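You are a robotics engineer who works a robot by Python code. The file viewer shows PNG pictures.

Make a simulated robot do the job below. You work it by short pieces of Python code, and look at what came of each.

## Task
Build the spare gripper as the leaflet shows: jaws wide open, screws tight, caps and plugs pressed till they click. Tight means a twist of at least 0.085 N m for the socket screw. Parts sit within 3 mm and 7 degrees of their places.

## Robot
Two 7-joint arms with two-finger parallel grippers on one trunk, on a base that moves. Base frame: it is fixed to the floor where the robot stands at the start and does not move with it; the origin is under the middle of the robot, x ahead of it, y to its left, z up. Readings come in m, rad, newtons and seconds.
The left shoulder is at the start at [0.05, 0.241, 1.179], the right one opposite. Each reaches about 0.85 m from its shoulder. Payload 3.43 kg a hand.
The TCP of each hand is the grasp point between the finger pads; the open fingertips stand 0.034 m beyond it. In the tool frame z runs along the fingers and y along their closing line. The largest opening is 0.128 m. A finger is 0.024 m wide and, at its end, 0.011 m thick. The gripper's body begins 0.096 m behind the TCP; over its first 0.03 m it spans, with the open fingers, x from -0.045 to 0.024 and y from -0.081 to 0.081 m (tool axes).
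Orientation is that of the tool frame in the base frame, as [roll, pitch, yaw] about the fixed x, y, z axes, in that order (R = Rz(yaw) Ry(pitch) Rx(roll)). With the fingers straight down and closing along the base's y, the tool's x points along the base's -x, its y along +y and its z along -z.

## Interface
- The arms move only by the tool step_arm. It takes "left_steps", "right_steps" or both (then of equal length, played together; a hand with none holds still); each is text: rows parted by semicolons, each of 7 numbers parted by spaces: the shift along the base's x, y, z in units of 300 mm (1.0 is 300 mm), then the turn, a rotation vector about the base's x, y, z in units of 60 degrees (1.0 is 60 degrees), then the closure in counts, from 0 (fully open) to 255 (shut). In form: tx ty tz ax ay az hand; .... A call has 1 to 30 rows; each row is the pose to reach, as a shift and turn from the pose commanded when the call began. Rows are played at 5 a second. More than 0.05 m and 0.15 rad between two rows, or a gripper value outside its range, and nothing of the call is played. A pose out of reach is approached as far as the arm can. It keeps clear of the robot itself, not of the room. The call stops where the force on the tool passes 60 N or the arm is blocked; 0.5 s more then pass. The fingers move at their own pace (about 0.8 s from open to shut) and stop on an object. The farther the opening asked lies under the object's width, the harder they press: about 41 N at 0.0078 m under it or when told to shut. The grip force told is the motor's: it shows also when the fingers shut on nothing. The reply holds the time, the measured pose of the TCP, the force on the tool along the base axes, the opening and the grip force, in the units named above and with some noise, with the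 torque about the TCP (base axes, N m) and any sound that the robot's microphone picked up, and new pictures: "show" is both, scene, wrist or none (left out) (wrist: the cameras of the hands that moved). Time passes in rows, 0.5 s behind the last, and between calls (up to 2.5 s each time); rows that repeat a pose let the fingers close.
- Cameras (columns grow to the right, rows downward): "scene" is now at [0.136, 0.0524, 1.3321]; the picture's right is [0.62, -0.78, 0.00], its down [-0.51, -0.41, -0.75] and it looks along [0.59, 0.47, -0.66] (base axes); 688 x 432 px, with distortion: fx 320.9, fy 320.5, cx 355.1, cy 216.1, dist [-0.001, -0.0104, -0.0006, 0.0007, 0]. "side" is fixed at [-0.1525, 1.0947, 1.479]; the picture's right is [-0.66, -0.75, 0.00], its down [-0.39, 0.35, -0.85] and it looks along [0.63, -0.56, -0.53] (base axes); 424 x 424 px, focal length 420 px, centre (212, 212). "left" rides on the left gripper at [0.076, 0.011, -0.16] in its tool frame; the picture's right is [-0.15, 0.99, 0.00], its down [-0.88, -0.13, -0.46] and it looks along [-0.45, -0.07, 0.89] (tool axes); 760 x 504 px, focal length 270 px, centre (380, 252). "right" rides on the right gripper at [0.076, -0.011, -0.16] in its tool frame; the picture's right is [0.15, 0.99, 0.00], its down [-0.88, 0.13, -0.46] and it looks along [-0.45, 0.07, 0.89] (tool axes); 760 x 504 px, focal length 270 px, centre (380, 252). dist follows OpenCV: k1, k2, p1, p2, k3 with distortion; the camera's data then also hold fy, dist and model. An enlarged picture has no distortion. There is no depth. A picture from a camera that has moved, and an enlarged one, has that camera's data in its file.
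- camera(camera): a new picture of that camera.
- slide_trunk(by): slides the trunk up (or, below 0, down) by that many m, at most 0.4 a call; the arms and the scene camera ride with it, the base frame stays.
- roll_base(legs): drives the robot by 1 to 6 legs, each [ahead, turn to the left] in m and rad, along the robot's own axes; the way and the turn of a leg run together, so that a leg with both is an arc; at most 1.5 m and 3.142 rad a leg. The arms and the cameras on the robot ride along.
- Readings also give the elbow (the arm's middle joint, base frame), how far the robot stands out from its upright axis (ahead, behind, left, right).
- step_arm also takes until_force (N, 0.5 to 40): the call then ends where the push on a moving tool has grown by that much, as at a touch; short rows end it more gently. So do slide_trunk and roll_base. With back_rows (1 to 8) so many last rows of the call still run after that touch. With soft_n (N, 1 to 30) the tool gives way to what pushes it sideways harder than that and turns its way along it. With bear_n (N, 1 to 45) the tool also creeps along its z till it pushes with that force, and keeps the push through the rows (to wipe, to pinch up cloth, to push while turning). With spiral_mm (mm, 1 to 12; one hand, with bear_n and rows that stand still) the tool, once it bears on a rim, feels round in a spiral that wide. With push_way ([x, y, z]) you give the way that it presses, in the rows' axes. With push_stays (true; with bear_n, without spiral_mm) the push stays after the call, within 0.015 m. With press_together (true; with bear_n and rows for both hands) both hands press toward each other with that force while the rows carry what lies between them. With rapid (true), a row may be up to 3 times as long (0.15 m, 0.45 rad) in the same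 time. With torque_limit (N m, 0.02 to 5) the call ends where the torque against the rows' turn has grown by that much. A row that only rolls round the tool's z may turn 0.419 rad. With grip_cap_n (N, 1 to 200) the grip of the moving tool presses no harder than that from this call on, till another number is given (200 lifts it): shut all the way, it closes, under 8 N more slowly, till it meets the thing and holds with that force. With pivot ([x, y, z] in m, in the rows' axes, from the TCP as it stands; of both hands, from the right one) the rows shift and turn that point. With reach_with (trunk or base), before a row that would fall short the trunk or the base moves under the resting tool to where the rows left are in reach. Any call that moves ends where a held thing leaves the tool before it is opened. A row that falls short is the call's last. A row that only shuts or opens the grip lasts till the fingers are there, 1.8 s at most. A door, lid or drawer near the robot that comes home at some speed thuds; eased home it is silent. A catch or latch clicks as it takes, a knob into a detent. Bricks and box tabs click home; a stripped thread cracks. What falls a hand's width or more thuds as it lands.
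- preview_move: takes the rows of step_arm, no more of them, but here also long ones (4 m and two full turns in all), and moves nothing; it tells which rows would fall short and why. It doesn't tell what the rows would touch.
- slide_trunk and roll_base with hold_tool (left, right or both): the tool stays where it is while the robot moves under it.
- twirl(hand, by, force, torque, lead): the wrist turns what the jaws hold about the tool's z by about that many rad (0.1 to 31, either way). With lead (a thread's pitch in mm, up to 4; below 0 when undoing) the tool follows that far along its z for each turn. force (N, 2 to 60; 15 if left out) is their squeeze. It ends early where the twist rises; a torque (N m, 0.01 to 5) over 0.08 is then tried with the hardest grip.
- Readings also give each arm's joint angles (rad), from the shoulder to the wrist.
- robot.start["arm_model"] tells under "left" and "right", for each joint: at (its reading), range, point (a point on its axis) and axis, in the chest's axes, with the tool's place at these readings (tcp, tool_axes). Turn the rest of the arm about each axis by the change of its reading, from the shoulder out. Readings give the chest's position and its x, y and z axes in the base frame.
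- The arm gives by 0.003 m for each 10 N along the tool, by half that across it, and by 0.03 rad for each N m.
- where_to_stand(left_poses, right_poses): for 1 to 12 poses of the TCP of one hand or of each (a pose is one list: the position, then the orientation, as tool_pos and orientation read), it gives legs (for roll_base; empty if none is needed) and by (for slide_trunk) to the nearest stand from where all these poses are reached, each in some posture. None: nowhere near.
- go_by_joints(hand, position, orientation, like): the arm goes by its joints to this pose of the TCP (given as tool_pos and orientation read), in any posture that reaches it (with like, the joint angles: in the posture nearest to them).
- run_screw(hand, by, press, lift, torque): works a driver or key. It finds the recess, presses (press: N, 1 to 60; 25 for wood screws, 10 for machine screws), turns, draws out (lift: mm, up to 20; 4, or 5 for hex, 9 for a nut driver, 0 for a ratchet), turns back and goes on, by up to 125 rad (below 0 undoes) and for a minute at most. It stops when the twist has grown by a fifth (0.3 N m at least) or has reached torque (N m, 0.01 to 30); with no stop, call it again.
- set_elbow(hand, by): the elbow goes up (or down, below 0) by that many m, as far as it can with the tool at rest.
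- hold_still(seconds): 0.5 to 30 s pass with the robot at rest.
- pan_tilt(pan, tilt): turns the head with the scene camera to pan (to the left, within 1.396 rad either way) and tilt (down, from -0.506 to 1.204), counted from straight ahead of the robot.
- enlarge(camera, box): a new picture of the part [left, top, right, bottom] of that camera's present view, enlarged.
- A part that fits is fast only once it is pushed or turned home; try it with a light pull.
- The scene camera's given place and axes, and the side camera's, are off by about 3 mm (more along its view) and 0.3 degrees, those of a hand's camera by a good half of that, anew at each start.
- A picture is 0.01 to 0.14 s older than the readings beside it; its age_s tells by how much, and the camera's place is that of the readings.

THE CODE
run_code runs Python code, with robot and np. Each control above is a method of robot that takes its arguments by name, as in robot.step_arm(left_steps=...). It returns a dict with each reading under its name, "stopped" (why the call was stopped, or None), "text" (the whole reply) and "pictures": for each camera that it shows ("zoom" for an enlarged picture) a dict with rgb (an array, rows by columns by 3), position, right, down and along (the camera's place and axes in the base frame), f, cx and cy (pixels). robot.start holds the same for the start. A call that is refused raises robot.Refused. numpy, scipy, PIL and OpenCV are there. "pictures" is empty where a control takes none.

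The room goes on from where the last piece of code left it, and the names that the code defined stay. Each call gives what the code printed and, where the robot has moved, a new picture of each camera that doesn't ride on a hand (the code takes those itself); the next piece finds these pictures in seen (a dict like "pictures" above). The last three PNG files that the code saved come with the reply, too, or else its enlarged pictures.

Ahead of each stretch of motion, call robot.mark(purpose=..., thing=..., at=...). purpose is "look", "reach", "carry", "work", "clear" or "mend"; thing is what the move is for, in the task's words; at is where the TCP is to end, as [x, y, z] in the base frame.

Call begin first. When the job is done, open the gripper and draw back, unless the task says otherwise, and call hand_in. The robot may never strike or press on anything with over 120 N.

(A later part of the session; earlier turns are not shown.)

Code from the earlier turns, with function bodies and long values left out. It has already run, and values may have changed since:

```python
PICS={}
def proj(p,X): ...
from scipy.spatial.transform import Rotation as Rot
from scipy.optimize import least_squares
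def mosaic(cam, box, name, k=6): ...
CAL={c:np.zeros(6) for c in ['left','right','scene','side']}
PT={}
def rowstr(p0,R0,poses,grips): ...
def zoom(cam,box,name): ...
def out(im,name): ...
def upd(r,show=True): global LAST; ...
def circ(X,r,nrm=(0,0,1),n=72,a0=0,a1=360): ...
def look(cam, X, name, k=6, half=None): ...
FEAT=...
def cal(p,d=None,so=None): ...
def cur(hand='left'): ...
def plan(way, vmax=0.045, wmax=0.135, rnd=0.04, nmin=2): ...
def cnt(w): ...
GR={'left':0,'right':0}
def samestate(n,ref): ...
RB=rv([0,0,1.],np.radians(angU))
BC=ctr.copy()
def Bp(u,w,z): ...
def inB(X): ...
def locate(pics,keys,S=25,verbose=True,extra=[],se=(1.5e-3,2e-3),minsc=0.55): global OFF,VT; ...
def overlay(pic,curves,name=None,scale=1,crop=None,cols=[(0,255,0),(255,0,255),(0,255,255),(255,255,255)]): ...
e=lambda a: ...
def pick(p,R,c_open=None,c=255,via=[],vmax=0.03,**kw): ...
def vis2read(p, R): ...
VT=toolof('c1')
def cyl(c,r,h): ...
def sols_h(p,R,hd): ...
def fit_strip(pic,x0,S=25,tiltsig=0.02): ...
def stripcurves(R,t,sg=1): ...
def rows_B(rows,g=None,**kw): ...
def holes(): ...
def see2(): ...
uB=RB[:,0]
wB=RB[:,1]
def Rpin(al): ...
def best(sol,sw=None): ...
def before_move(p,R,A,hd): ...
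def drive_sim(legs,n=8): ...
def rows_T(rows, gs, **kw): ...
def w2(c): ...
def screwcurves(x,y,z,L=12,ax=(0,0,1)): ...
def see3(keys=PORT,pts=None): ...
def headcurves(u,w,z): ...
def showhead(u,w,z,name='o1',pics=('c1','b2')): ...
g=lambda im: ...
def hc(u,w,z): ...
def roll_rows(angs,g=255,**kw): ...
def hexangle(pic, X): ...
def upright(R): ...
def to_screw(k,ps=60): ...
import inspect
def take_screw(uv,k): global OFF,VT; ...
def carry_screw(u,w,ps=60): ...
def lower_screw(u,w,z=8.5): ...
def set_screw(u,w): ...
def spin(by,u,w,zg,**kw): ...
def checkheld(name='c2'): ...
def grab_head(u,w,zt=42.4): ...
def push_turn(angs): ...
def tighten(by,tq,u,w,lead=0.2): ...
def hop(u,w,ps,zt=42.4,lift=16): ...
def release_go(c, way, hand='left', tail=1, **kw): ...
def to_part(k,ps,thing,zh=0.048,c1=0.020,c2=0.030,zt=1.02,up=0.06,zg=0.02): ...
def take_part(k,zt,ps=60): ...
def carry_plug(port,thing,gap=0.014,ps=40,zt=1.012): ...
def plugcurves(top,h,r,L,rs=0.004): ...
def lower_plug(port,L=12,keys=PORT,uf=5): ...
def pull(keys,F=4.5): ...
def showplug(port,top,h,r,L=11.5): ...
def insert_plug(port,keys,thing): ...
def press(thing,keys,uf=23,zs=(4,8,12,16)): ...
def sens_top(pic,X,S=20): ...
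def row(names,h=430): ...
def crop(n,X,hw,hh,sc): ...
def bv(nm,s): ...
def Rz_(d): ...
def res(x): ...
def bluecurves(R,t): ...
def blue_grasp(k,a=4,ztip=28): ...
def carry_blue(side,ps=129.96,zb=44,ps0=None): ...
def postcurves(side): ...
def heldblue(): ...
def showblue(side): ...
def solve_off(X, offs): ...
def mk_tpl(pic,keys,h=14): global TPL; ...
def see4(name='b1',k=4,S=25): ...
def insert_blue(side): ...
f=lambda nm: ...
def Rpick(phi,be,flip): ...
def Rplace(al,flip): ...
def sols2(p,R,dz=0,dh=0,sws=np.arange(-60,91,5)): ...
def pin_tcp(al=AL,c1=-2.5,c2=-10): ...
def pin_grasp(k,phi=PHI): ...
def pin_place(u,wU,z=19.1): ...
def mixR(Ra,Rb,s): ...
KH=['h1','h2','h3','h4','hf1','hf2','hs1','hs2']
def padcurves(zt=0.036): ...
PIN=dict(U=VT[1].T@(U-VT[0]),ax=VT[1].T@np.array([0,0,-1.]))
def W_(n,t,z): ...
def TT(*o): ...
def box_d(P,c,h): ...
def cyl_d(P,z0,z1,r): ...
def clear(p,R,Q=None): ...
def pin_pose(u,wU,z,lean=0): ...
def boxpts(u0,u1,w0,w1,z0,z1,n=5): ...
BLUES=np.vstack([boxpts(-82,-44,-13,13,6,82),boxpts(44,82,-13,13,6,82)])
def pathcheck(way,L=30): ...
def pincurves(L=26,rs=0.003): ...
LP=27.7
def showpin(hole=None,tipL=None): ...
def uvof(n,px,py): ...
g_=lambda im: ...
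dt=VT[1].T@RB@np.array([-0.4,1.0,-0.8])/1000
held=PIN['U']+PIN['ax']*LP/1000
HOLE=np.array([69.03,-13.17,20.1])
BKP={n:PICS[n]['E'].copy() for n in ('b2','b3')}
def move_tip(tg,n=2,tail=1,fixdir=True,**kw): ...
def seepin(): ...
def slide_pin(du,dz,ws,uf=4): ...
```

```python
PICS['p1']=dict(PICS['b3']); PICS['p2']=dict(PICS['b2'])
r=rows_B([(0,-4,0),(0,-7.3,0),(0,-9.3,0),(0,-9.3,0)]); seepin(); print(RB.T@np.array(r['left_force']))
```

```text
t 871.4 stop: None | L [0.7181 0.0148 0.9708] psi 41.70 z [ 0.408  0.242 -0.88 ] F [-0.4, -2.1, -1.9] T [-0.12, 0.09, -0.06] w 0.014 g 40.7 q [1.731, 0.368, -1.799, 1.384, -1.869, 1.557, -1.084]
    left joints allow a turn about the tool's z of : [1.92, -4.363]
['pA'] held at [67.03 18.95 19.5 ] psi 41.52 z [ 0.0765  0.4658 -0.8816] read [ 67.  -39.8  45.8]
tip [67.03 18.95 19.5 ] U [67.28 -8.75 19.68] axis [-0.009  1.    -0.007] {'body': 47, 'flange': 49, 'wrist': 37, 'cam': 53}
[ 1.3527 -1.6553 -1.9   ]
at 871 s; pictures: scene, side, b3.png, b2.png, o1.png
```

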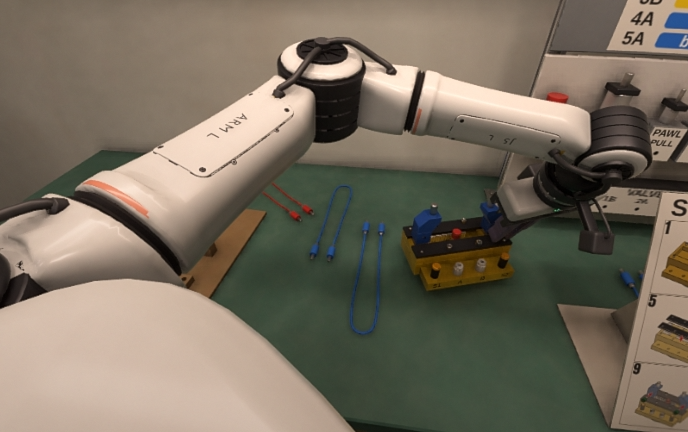

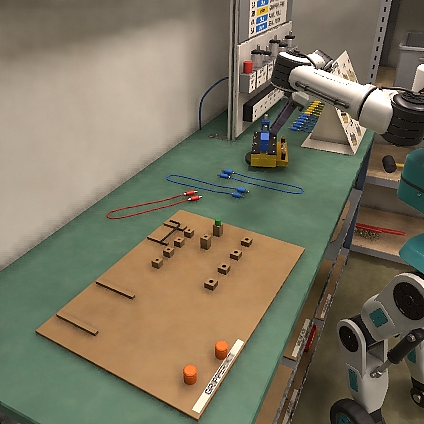

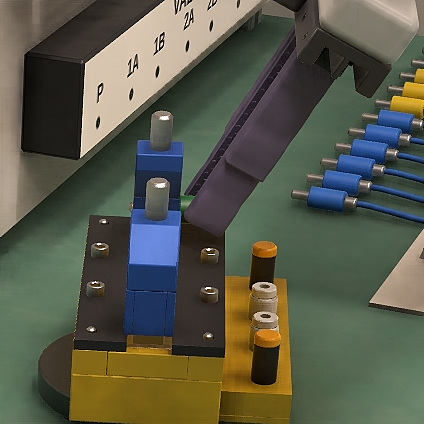

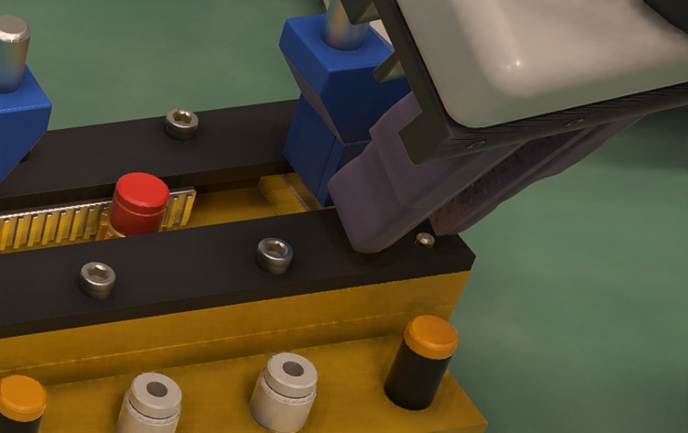

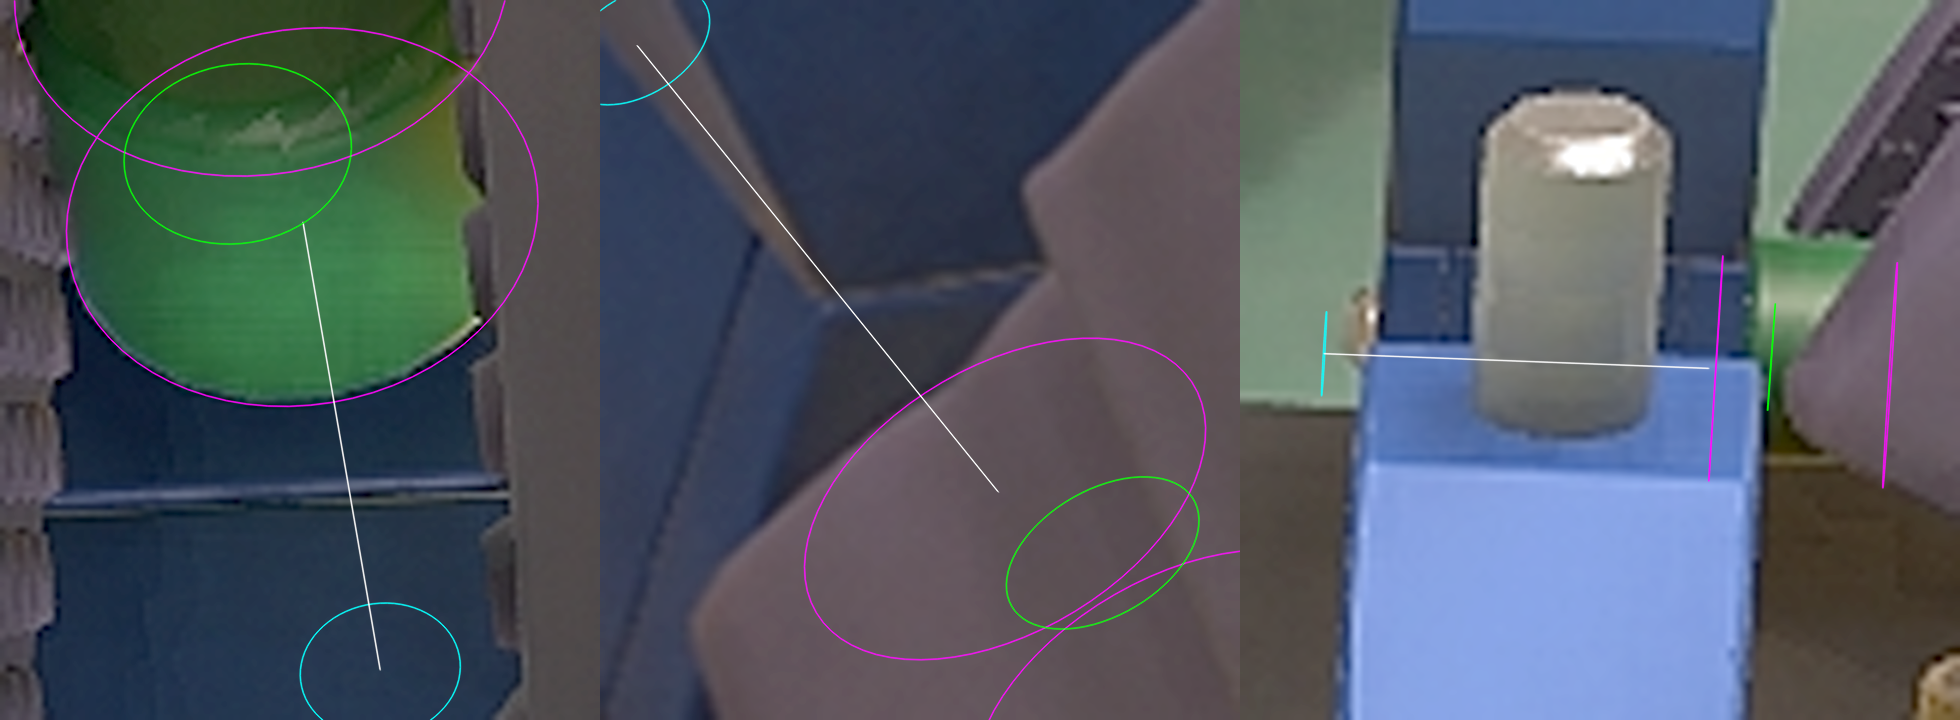

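```python
r=rows_B([(0,-2,0),(0,-4,0),(0,-4,0)]); seepin(); print(RB.T@np.array(r['left_force']))
```

```text
t 872.2 stop: None | L [0.7153 0.0125 0.9701] psi 41.86 z [ 0.409  0.246 -0.879] F [0.6, 0.8, 0.0] T [0.01, 0.01, 0.04] w 0.014 g 41.1 q [1.731, 0.361, -1.801, 1.388, -1.871, 1.562, -1.072]
    left joints allow a turn about the tool's z of : [1.92, -4.363]
['pA', 'pB', 'sBL'] held at [68.26 13.44 20.81] psi 41.00 z [ 0.0785  0.4714 -0.8784] read [ 67.  -43.4  45.1]
tip [68.26 13.44 20.81] U [ 68.27 -14.26  20.79] axis [-0.     1.     0.001] {'body': 40, 'flange': 46, 'wrist': 36, 'cam': 53}
[-0.2278  0.9737  0.    ]
at 872 s; pictures: scene, side, b3.png, b2.png, o1.png
```

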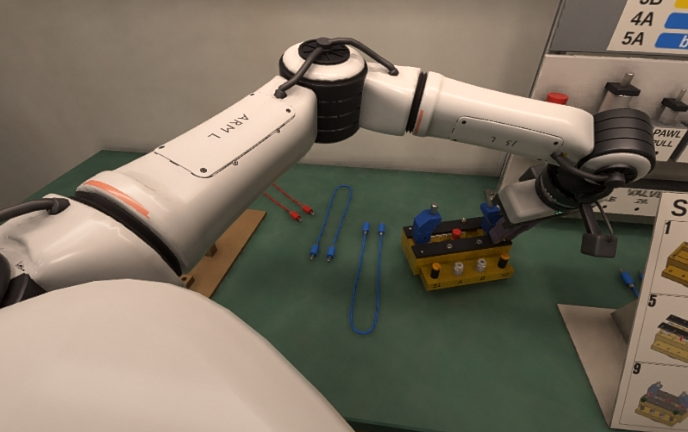

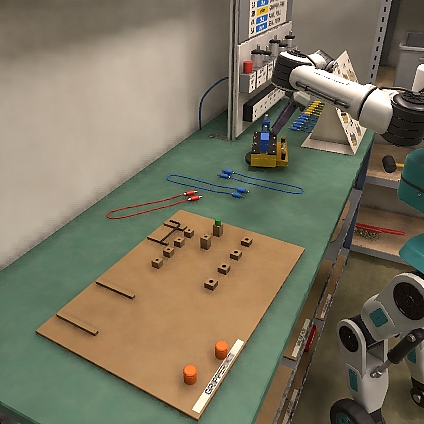

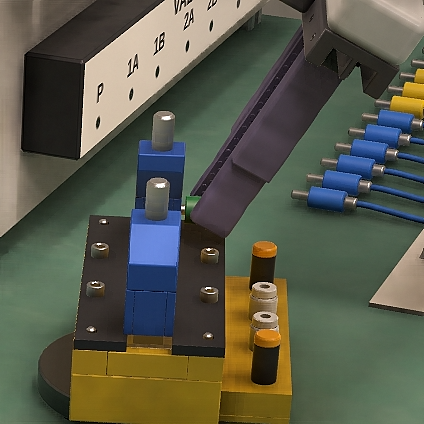

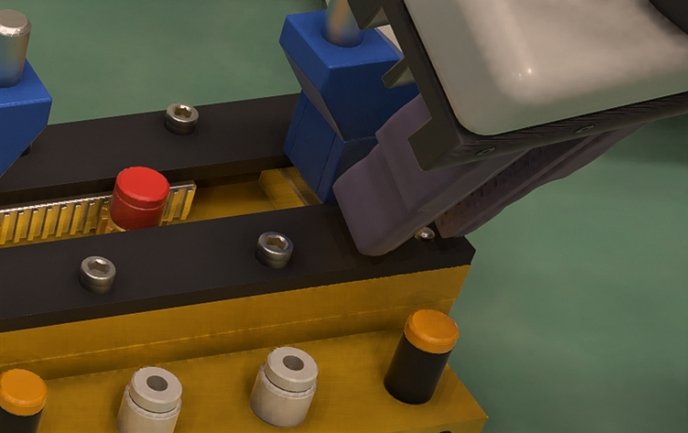

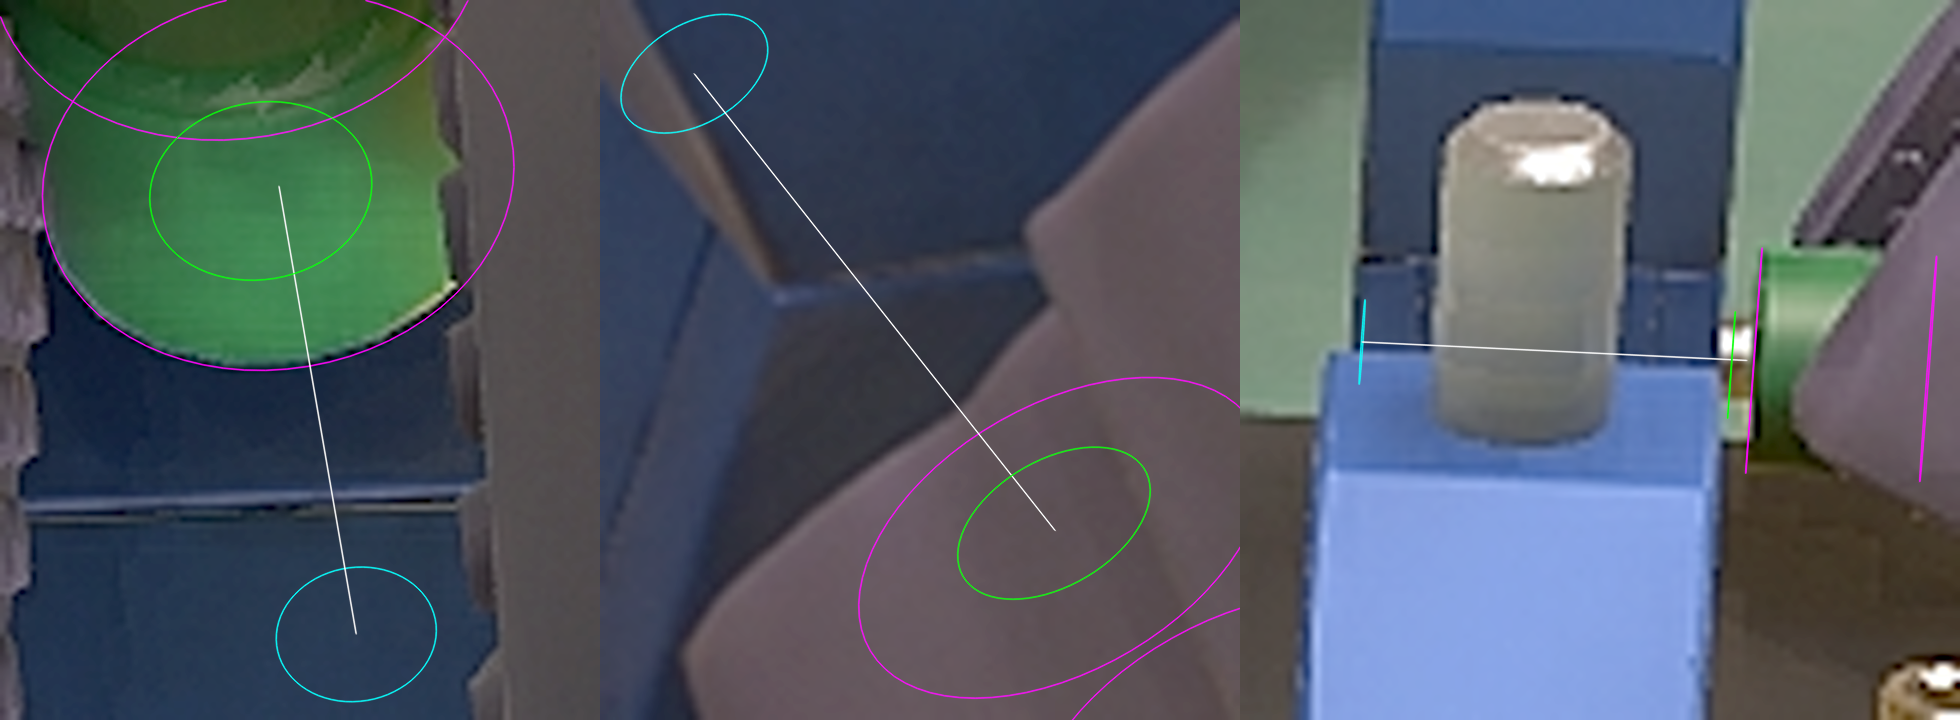

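```python
z=zoom('scene',[574,340,688,412],'k1')
import glob
print(sorted(glob.glob('pics/*'))[:5],len(glob.glob('pics/*')))
print([ (k,PICS[k]['rgb'].shape) for k in PICS if PICS[k].get('cam')=='scene' or 'leaf' in k.lower() or k.startswith(('pan','f','tv'))])
```

```text
['pics/000_left.json', 'pics/000_left.png', 'pics/000_right.json', 'pics/000_right.png', 'pics/000_scene.json'] 2272
[('scene0', (432, 688, 3)), ('h_body', (433, 688, 3)), ('h_kit0', (433, 688, 3)), ('scene1', (432, 688, 3)), ('leaf', (433, 688, 3)), ('leafA', (433, 688, 3)), ('leafB', (433, 688, 3)), ('s_leaf', (424, 424, 3)), ('h_panel', (433, 688, 3)), ('H1body', (433, 688, 3)), ('H1kit', (690, 840, 3)), ('fA', (504, 760, 3)), ('fB', (504, 760, 3)), ('a2', (433, 688, 3)), ('H3body', (462, 588, 3)), ('H3hand', (433, 688, 3)), ('b2', (433, 688, 3)), ('H4hand', (433, 688, 3)), ('H8kit', (600, 996, 3)), ('v1', (433, 688, 3)), ('k1', (433, 688, 3)), ('k2', (433, 688, 3)), ('blue1H', (433, 688, 3)), ('blue2H', (433, 688, 3)), ('b4', (433, 688, 3)), ('p2', (433, 688, 3))]
at 872 s; pictures: k1.png
```

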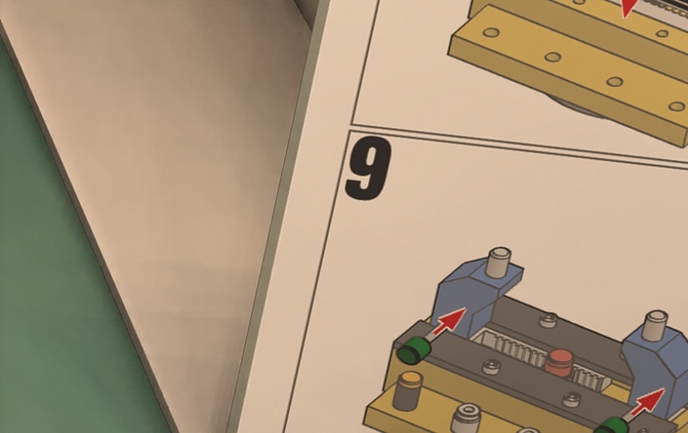

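View /workdir/runs/start0/fA.png

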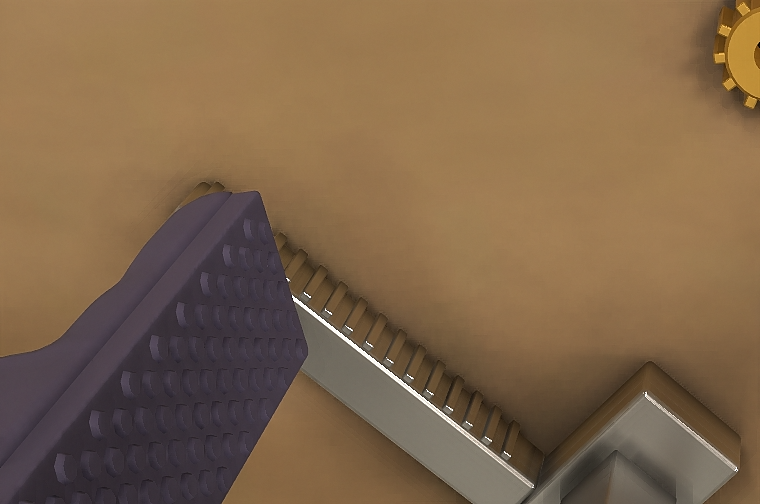

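```python
robot.mark(purpose='work',thing='green pin',at=[float(v) for v in cur()[0]+0.003*wB])
r=rows_B([(0,3,0),(0,5.5,0),(0,6,0),(0,4,0)]); seepin(); print(RB.T@np.array(r['left_force']))
```

```text
t 873.3 stop: None | L [0.7172 0.0148 0.9705] psi 41.86 z [ 0.409  0.246 -0.879] F [-1.4, -1.0, 0.1] T [0.02, 0.05, 0.03] w 0.014 g 40.7 q [1.73, 0.365, -1.801, 1.379, -1.873, 1.559, -1.082]
    left joints allow a turn about the tool's z of : [1.92, -4.363]
['pA', 'sBL'] held at [68.84 16.28 21.26] psi 41.13 z [ 0.076   0.4681 -0.8804] read [ 66.5 -40.5  45.5]
tip [68.84 16.28 21.26] U [ 68.91 -11.42  21.35] axis [-0.002  1.    -0.003] {'body': 43, 'flange': 47, 'wrist': 36, 'cam': 52}
[-0.1327 -1.7153  0.1   ]
at 873 s; pictures: scene, side, b3.png, b2.png, o1.png
```

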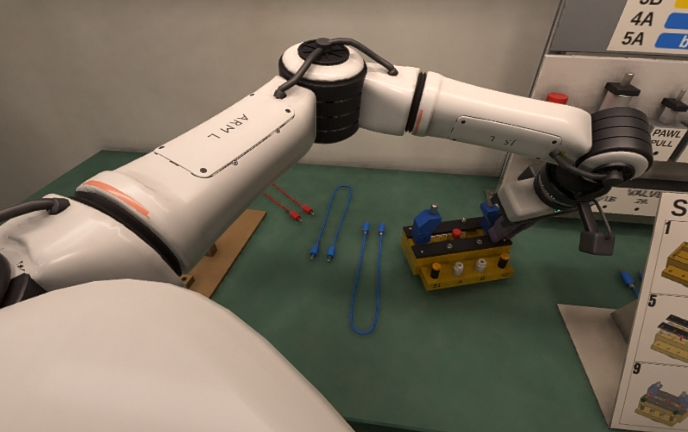

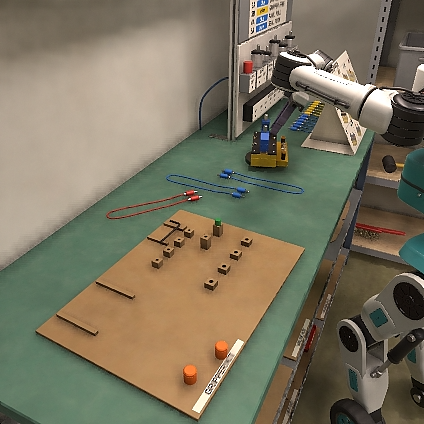

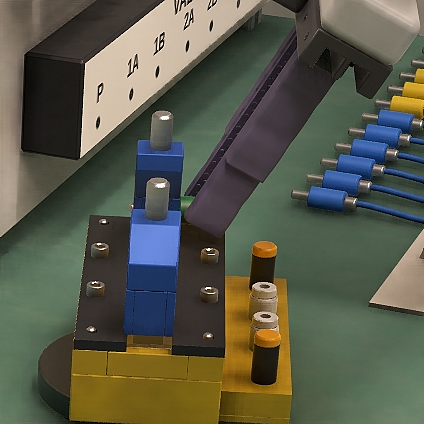

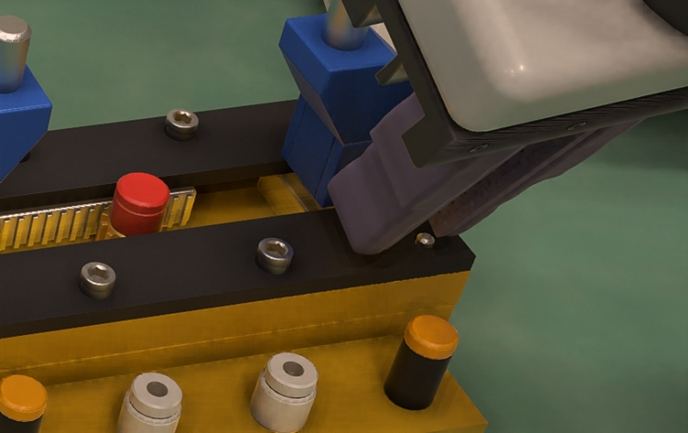

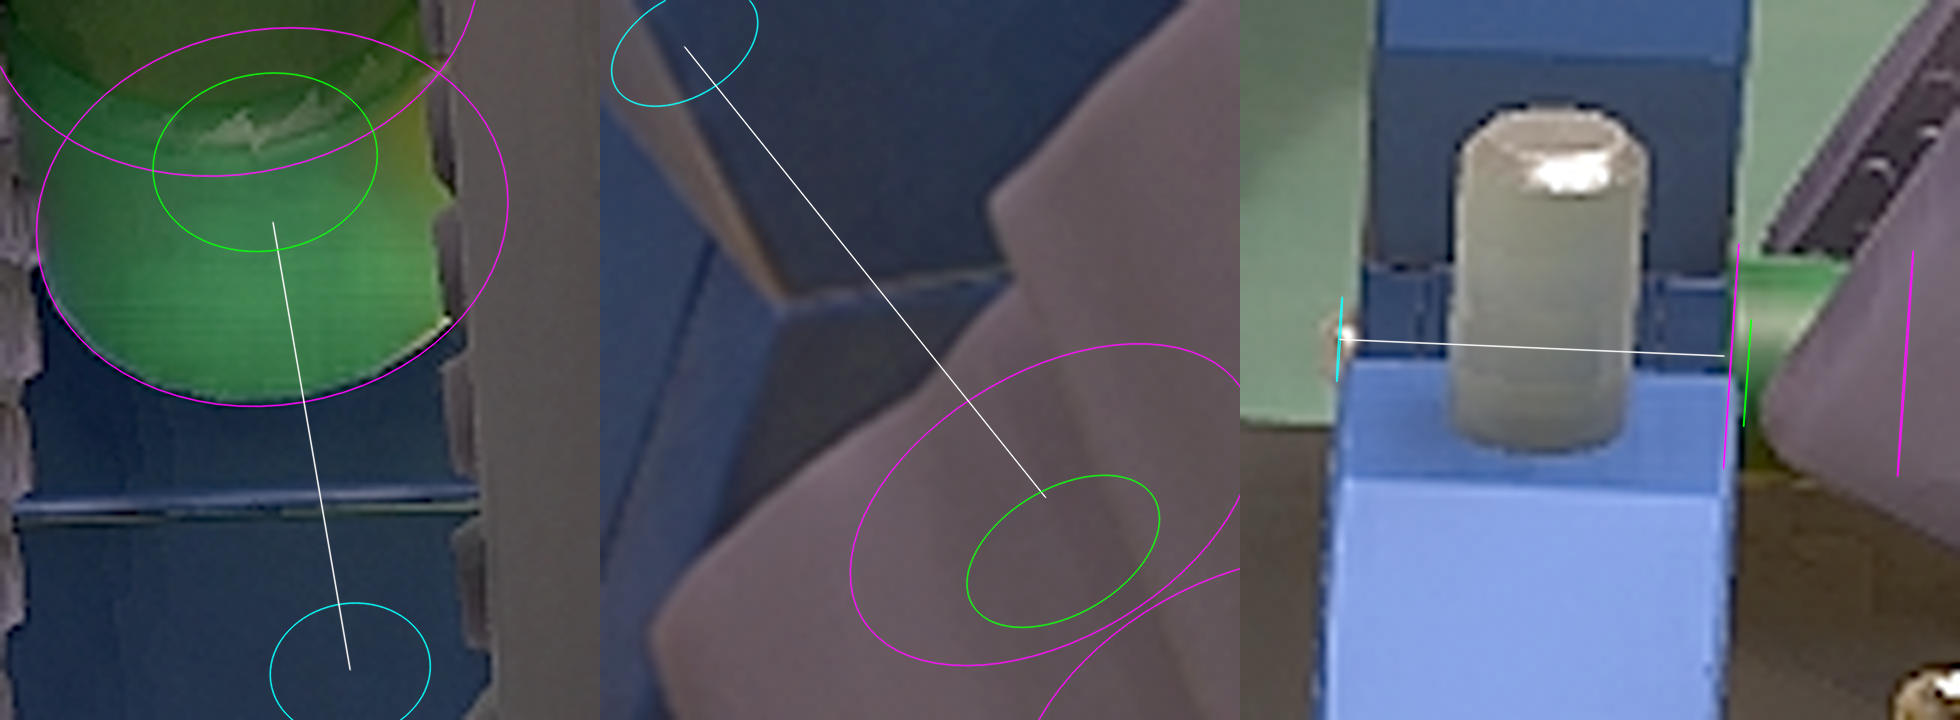

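```python
pg,Rg=pin_grasp('gr2',-55); p0,R0=cur(); X=pg+np.array([0.001,-0.002,-0.001])
WAY=[(p0+RB@[0,-0.003,0.024],R0),(p0+RB@[-0.05,-0.018,0.034],R0),(Bp(-110,-90,88),R0),(Bp(-260,0,95),mixR(R0,Rg,0.4)),(X+[0,0,0.07],mixR(R0,Rg,0.97)),(X+[0,0,0.030],Rg)]
rows,wi=plan([(p0,R0)]+WAY,0.045,0.135,0.012); print(len(rows))
mn=[]
for p,R in rows:
    fc=[p+R@np.array([x_,y_,z_]) for x_ in (-0.012,0.012) for y_ in (-0.026,0.026,-0.013,0.013) for z_ in (0.035,0.01,-0.02)]
    mn.append((round(min(clear(p,R).values())*1000),round(1000*min(np.linalg.norm(BLUES-q,axis=1).min() for q in fc))))
print(mn)
if min(m[0] for m in mn)>15 and min(m[1] for m in mn)>=3:
    robot.mark(purpose='reach',thing='green pin',at=[float(v) for v in pg])
    release_go(cnt(0.026),WAY,rnd=0.012,grip2=cnt(0.030),gfrom=3)
    mosaic('left',[200,110,560,330],'c3',k=4); look('scene',PT['gr2'],'k2')
    PT['hg1']=PT['gr1']-[0,0,0.0142]; FEAT['hg1']=(0.0036,1); KH=KH+['hg1']
    locate('c3',KH,S=25); locate('k2',KH,S=10)
    cs=[circ(PT['gr2']-[0,0,0.001],0.008,a1=359.9),circ(PT['gr2']-[0,0,0.0135],0.008,a1=359.9)]
    out(np.hstack([overlay('k2',padcurves(0.035)+cs,scale=3,crop=(PT['gr2']+[0,0,0.015],120,110)),overlay('c3',cs,scale=4,crop=(PT['gr2'],90,83))[:660]]),'o1')
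```

```text
22
[(39, 3), (45, 12), (79, 29), (117, 35), (155, 44), (190, 44), (224, 46), (259, 63), (297, 80), (336, 101), (376, 124), (418, 149), (458, 175), (497, 202), (537, 229), (577, 258), (618, 287), (659, 316), (689, 345), (719, 372), (728, 379), (728, 379)]
t 878.8 stop: None | L [0.4649 0.5297 0.9547] psi -234.84 z [ 0.511 -0.723 -0.466] F [0.0, 0.4, 0.7] T [0.01, 0.0, -0.03] w 0.0302 g 0.0 q [2.119, 2.314, -1.876, 1.337, -0.86, 1.607, -1.567]
    left joints allow a turn about the tool's z of : [1.571, -5.411]
locate left ['hf2'] rms 0.02 max 0.03 E [-0.1  2.5 -0.2 -0.8 -0.   0.3]
  tool [0.4645 0.531  0.9572] inB [-491.51   97.34   32.2 ] psi 124.99 z [ 0.5103 -0.7245 -0.4634] OFF [ 0.4 -1.3 -2.5]
locate scene ['h4', 'hg1'] rms 0.22 max 0.28 E [-0.5 -0.1  1.  -0.2 -0.6  0. ]
at 879 s; pictures: scene, side, c3.png, k2.png, o1.png
```

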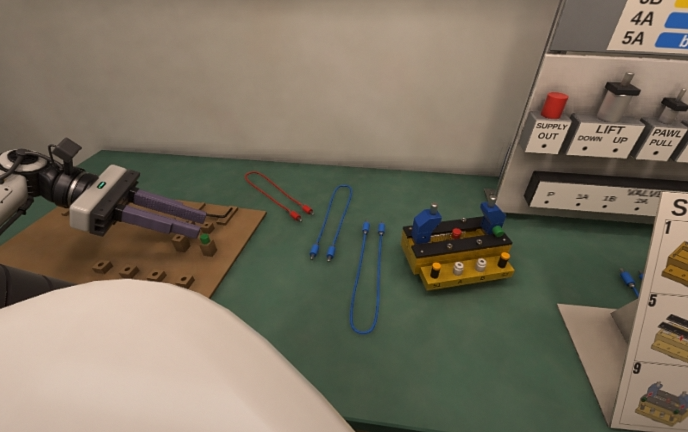

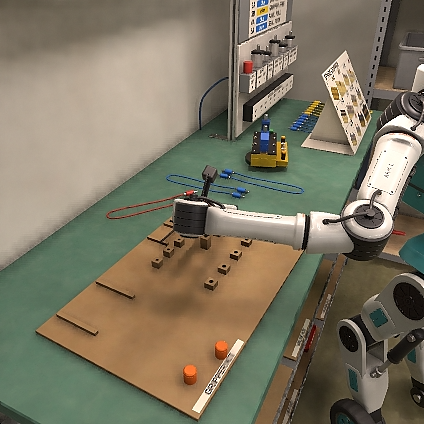

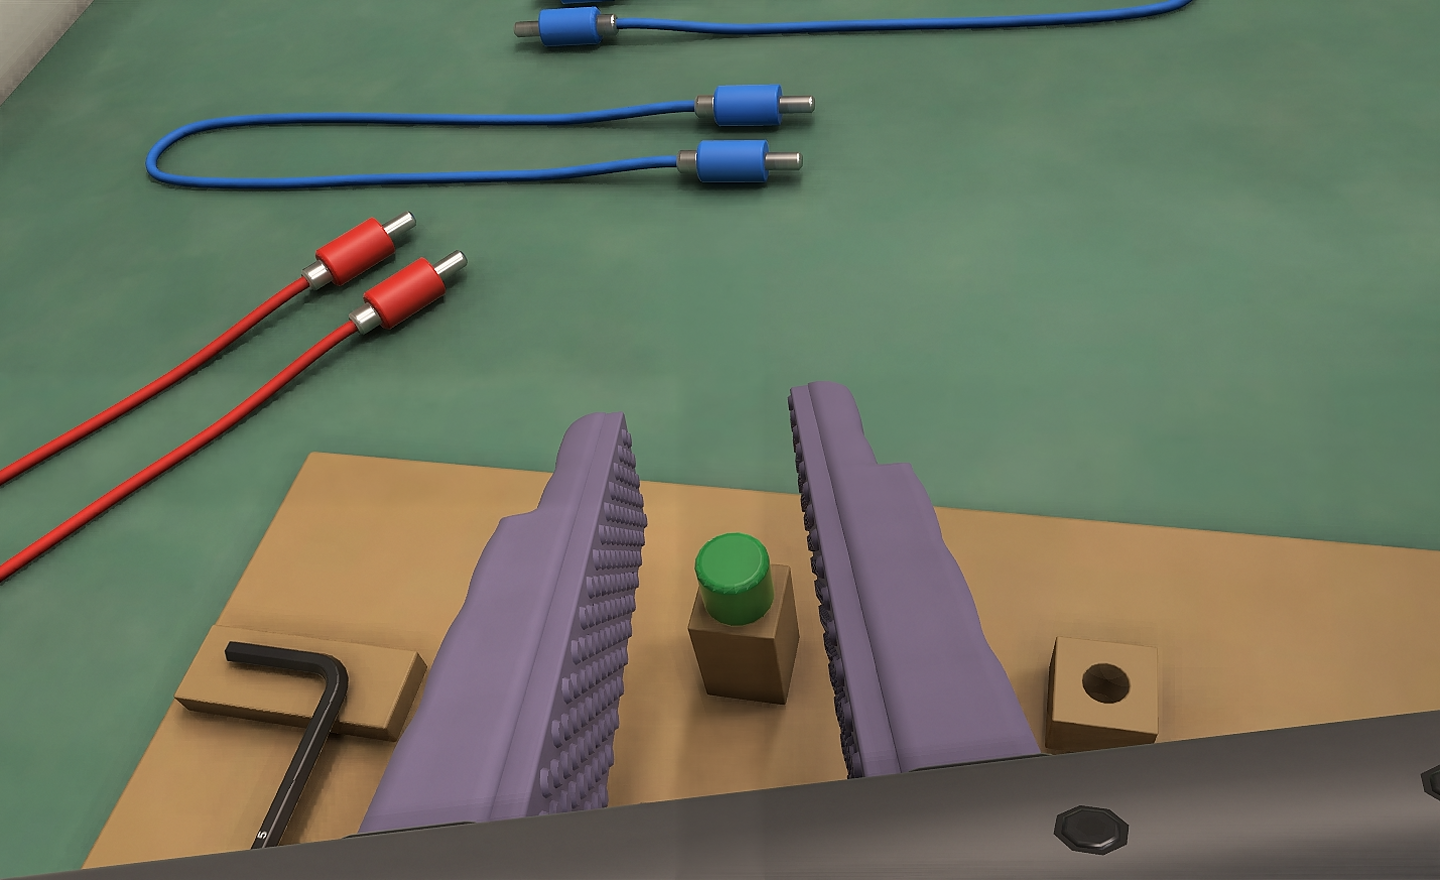

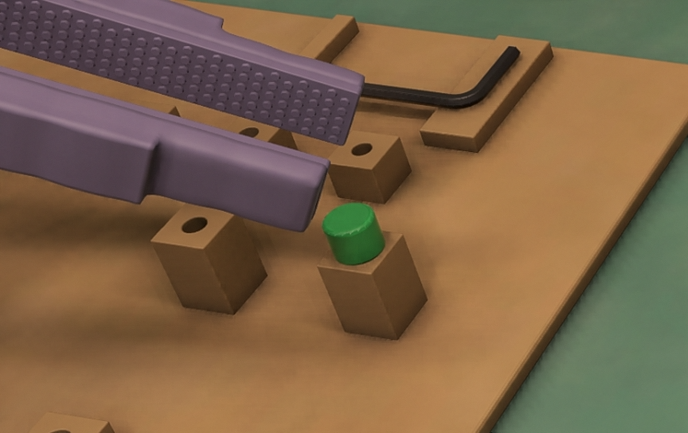

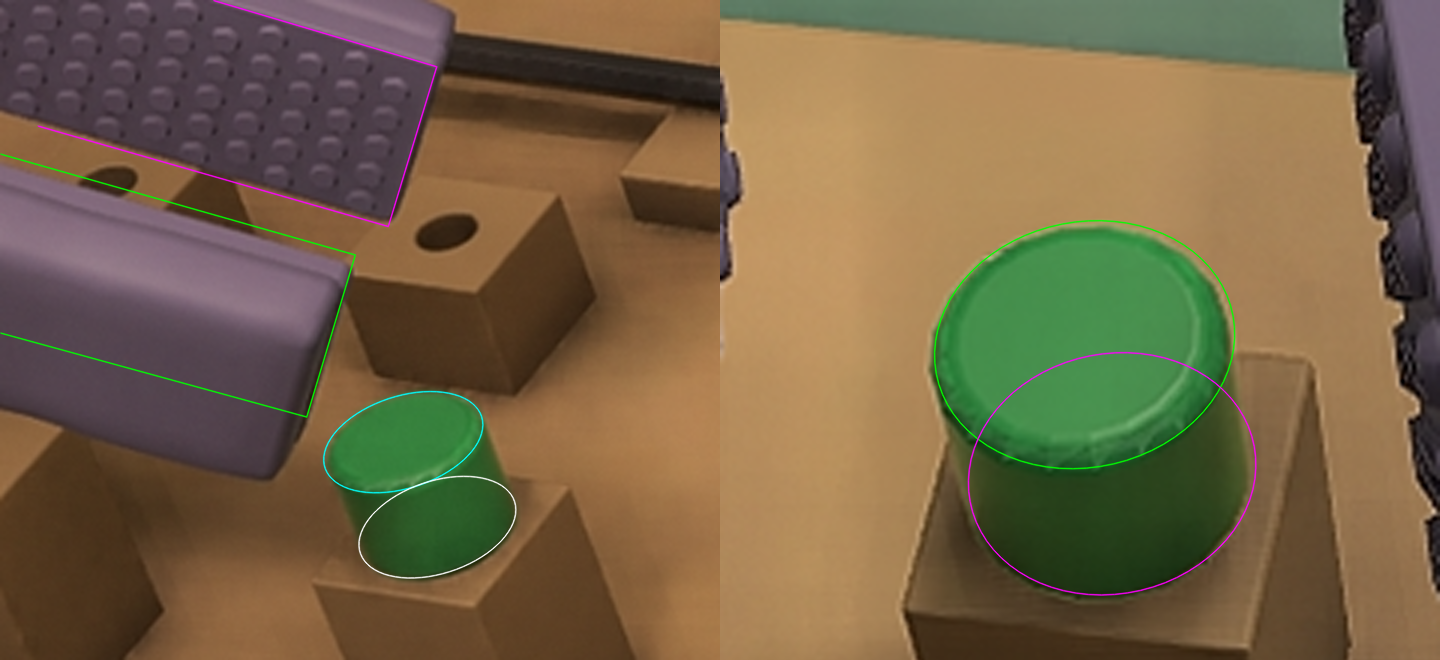

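```python
look('scene',[Bp(-90,-63,0),Bp(90,-63,0),Bp(0,31,12),Bp(-60,0,82),Bp(60,0,82)],'B2',k=6); look('side',Bp(0,-20,20),'B3')
samestate('B2','k2')
p,R=vis2read(pg+0.0005*Rg[:,2],Rg)
pick(p,R,vmax=0.014)
mosaic('left',[280,130,560,300],'c3',k=4); locate('c3',KH,S=25)
U=PT['gr2']-[0,0,0.014]
PIN=dict(U=VT[1].T@(U-VT[0]),ax=VT[1].T@np.array([0,0,-1.])); print(PIN)
robot.mark(purpose='carry',thing='green pin',at=[float(v) for v in pin_pose(-69.4,-12.3,20,0)[0]])
rows_B([(0,0,z) for z in (6,16,28,42)])
mosaic('left',[280,130,560,330],'c3',k=4); look('scene',PT['gr2']+[0,0,0.01],'k2')
locate('c3',KH,S=25); locate('k2',KH,S=10)
X=VT[0]+VT[1]@(PIN['U']+0.008*PIN['ax'])
out(np.hstack([overlay('k2',pincurves(27.7),scale=4,crop=(X,90,100)),overlay('c3',pincurves(27.7),scale=4,crop=(X,70,100))]),'o1')
```

```text
t 880.6 stop: None | L [0.4657 0.5302 0.9298] psi -235.01 z [ 0.504 -0.722 -0.473] F [-0.4, 0.1, 1.2] T [0.01, 0.03, 0.03] w 0.014 g 41.0 q [2.157, 2.313, -1.943, 1.29, -0.887, 1.6, -1.618]
    left_mean force : [-0.35, -0.26, -0.08]
    right_mean force : [-0.2, -0.01, 0.13]
    left joints allow a turn about the tool's z of : [1.571, -5.411]
locate left ['h4', 'hf2'] rms 0.05 max 0.08 E [ 0.2  1.3 -0.7 -0.6 -0.  -1.3]
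  tool [0.4646 0.5337 0.931 ] inB [-493.5    99.14    6.02] psi 124.94 z [ 0.5049 -0.7218 -0.4733] OFF [ 1.1 -3.5 -1.2]
{'U': array([-0.0145,  0.001 ,  0.0395]), 'ax': array([-0.8809,  0.0012,  0.4733])}
t 881.9 stop: None | L [0.4676 0.5323 0.9733] psi -235.01 z [ 0.503 -0.721 -0.477] F [-0.5, 0.5, 0.3] T [0.0, -0.01, 0.03] w 0.014 g 41.4 q [2.089, 2.292, -1.829, 1.337, -0.852, 1.625, -1.531]
    left joints allow a turn about the tool's z of : [1.571, -5.411]
locate left ['hf2'] rms 0.02 max 0.03 E [-0.   2.1 -0.2 -0.8  0.   0.3]
  tool [0.4664 0.5352 0.9747] inB [-493.47  101.53   49.69] psi 124.86 z [ 0.5031 -0.7224 -0.4743] OFF [ 1.2 -2.9 -1.4]
locate scene ['h4', 'hg1'] rms 0.22 max 0.25 E [-0.4 -0.1  1.  -0.4 -0.5  0.2]
at 882 s; pictures: scene, side, c3.png, k2.png, o1.png
```

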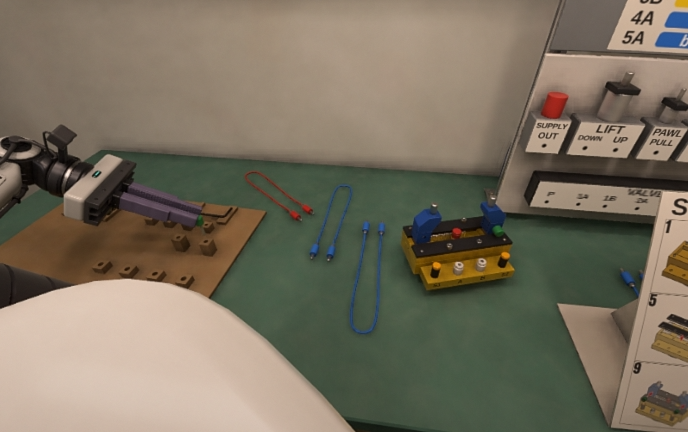

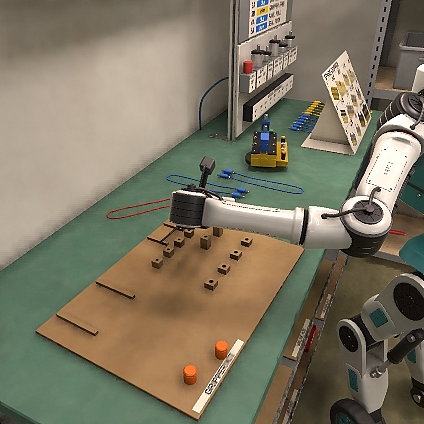

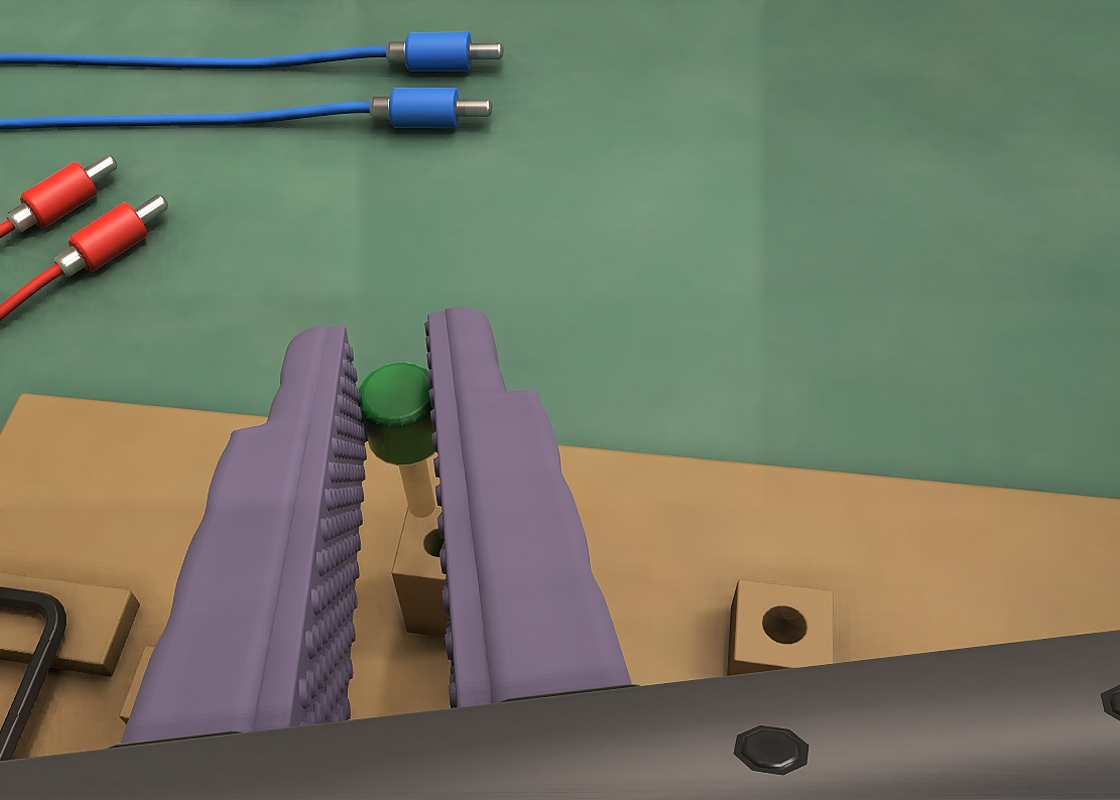

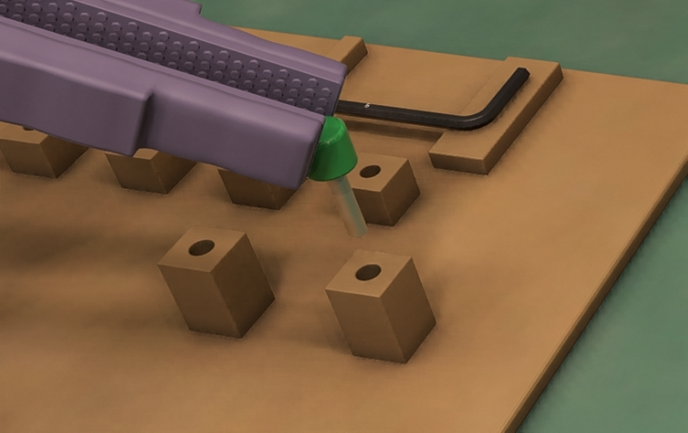

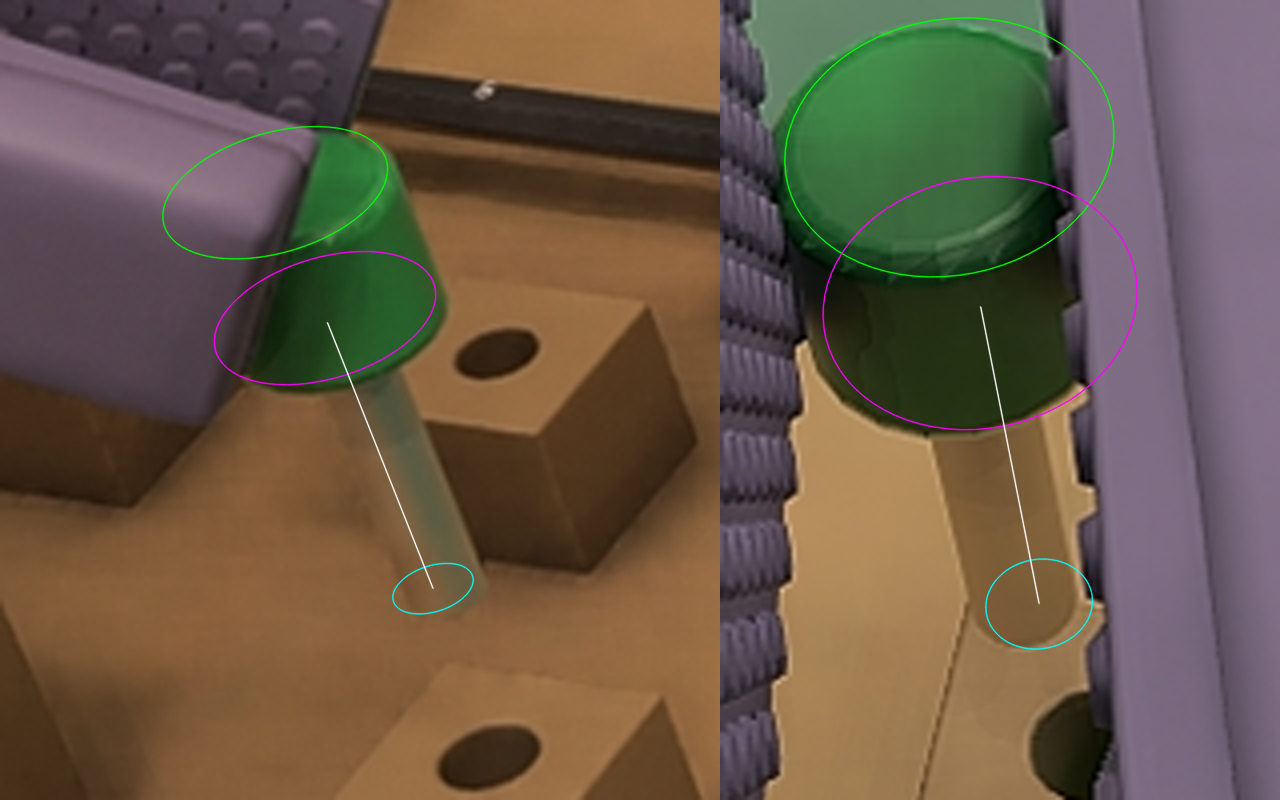

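View /workdir/runs/start0/B2.png

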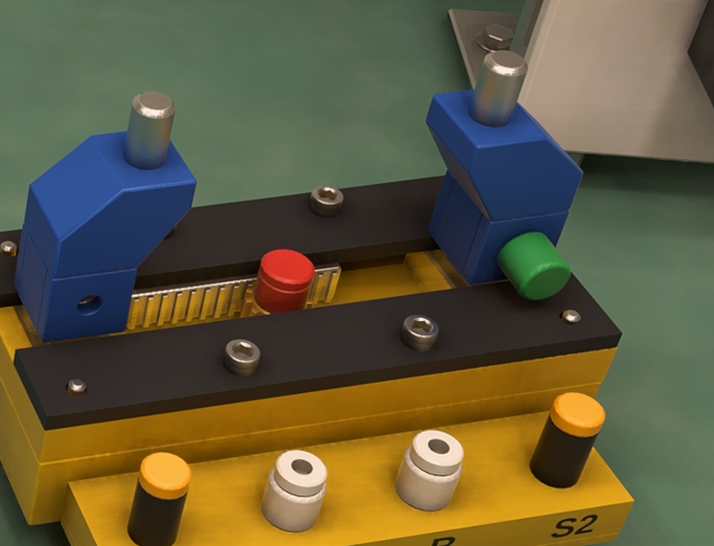

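View /workdir/runs/start0/B3.png

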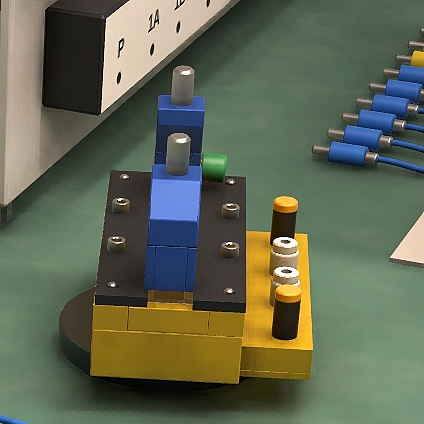

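```python
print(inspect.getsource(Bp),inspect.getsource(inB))
O2=dict(sFL=(242,351),sFR=(421,326),sBR=(326,196),dFL=(76,385),dFR=(571,316),dBL=(8,247),pA=(303,467),pB=(439,446))
O3=dict(sFL=(230.3,247),sFR=(231,208),sBL=(116,241),sBR=(121.5,203),dFL=(229.5,291),dBL=(112,285),dFR=(230.5,181),dBR=(124,176.5),pA=(286,272),pB=(285,243))
def mv(X,x): return BC+Rz_(x[2])@(X-BC)+RB@[x[0]/1000,x[1]/1000,0]
PICS['B2'].pop('E',None); PICS['B3'].pop('E',None)
def res(x):
    p2=cal('B2',CAL['scene']+x[3:9]); p3=cal('B3',CAL['side']+BKP['b3'])
    return np.r_[np.concatenate([proj(p2,mv(PT[k],x))-uv for k,uv in O2.items()])/0.8,np.concatenate([proj(p3,mv(PT[k],x))-uv for k,uv in O3.items()])/0.6,(x[3:9]-BKP['b2'])/np.array([1e-3]*3+[1e-3]*3)]
s=least_squares(res,np.zeros(9),x_scale=[1,1,1]+[1e-3]*6,loss='soft_l1'); print(s.x[:3],s.x[3:]*1000,np.sqrt((s.fun**2).mean()))
DB=s.x[:3].copy(); E2=s.x[3:].copy()
```

```text
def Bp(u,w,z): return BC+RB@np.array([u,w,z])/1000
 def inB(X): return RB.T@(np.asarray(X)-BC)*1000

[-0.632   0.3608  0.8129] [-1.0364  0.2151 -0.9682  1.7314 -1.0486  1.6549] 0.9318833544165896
at 882 s; pictures: none, as the robot has not moved
```

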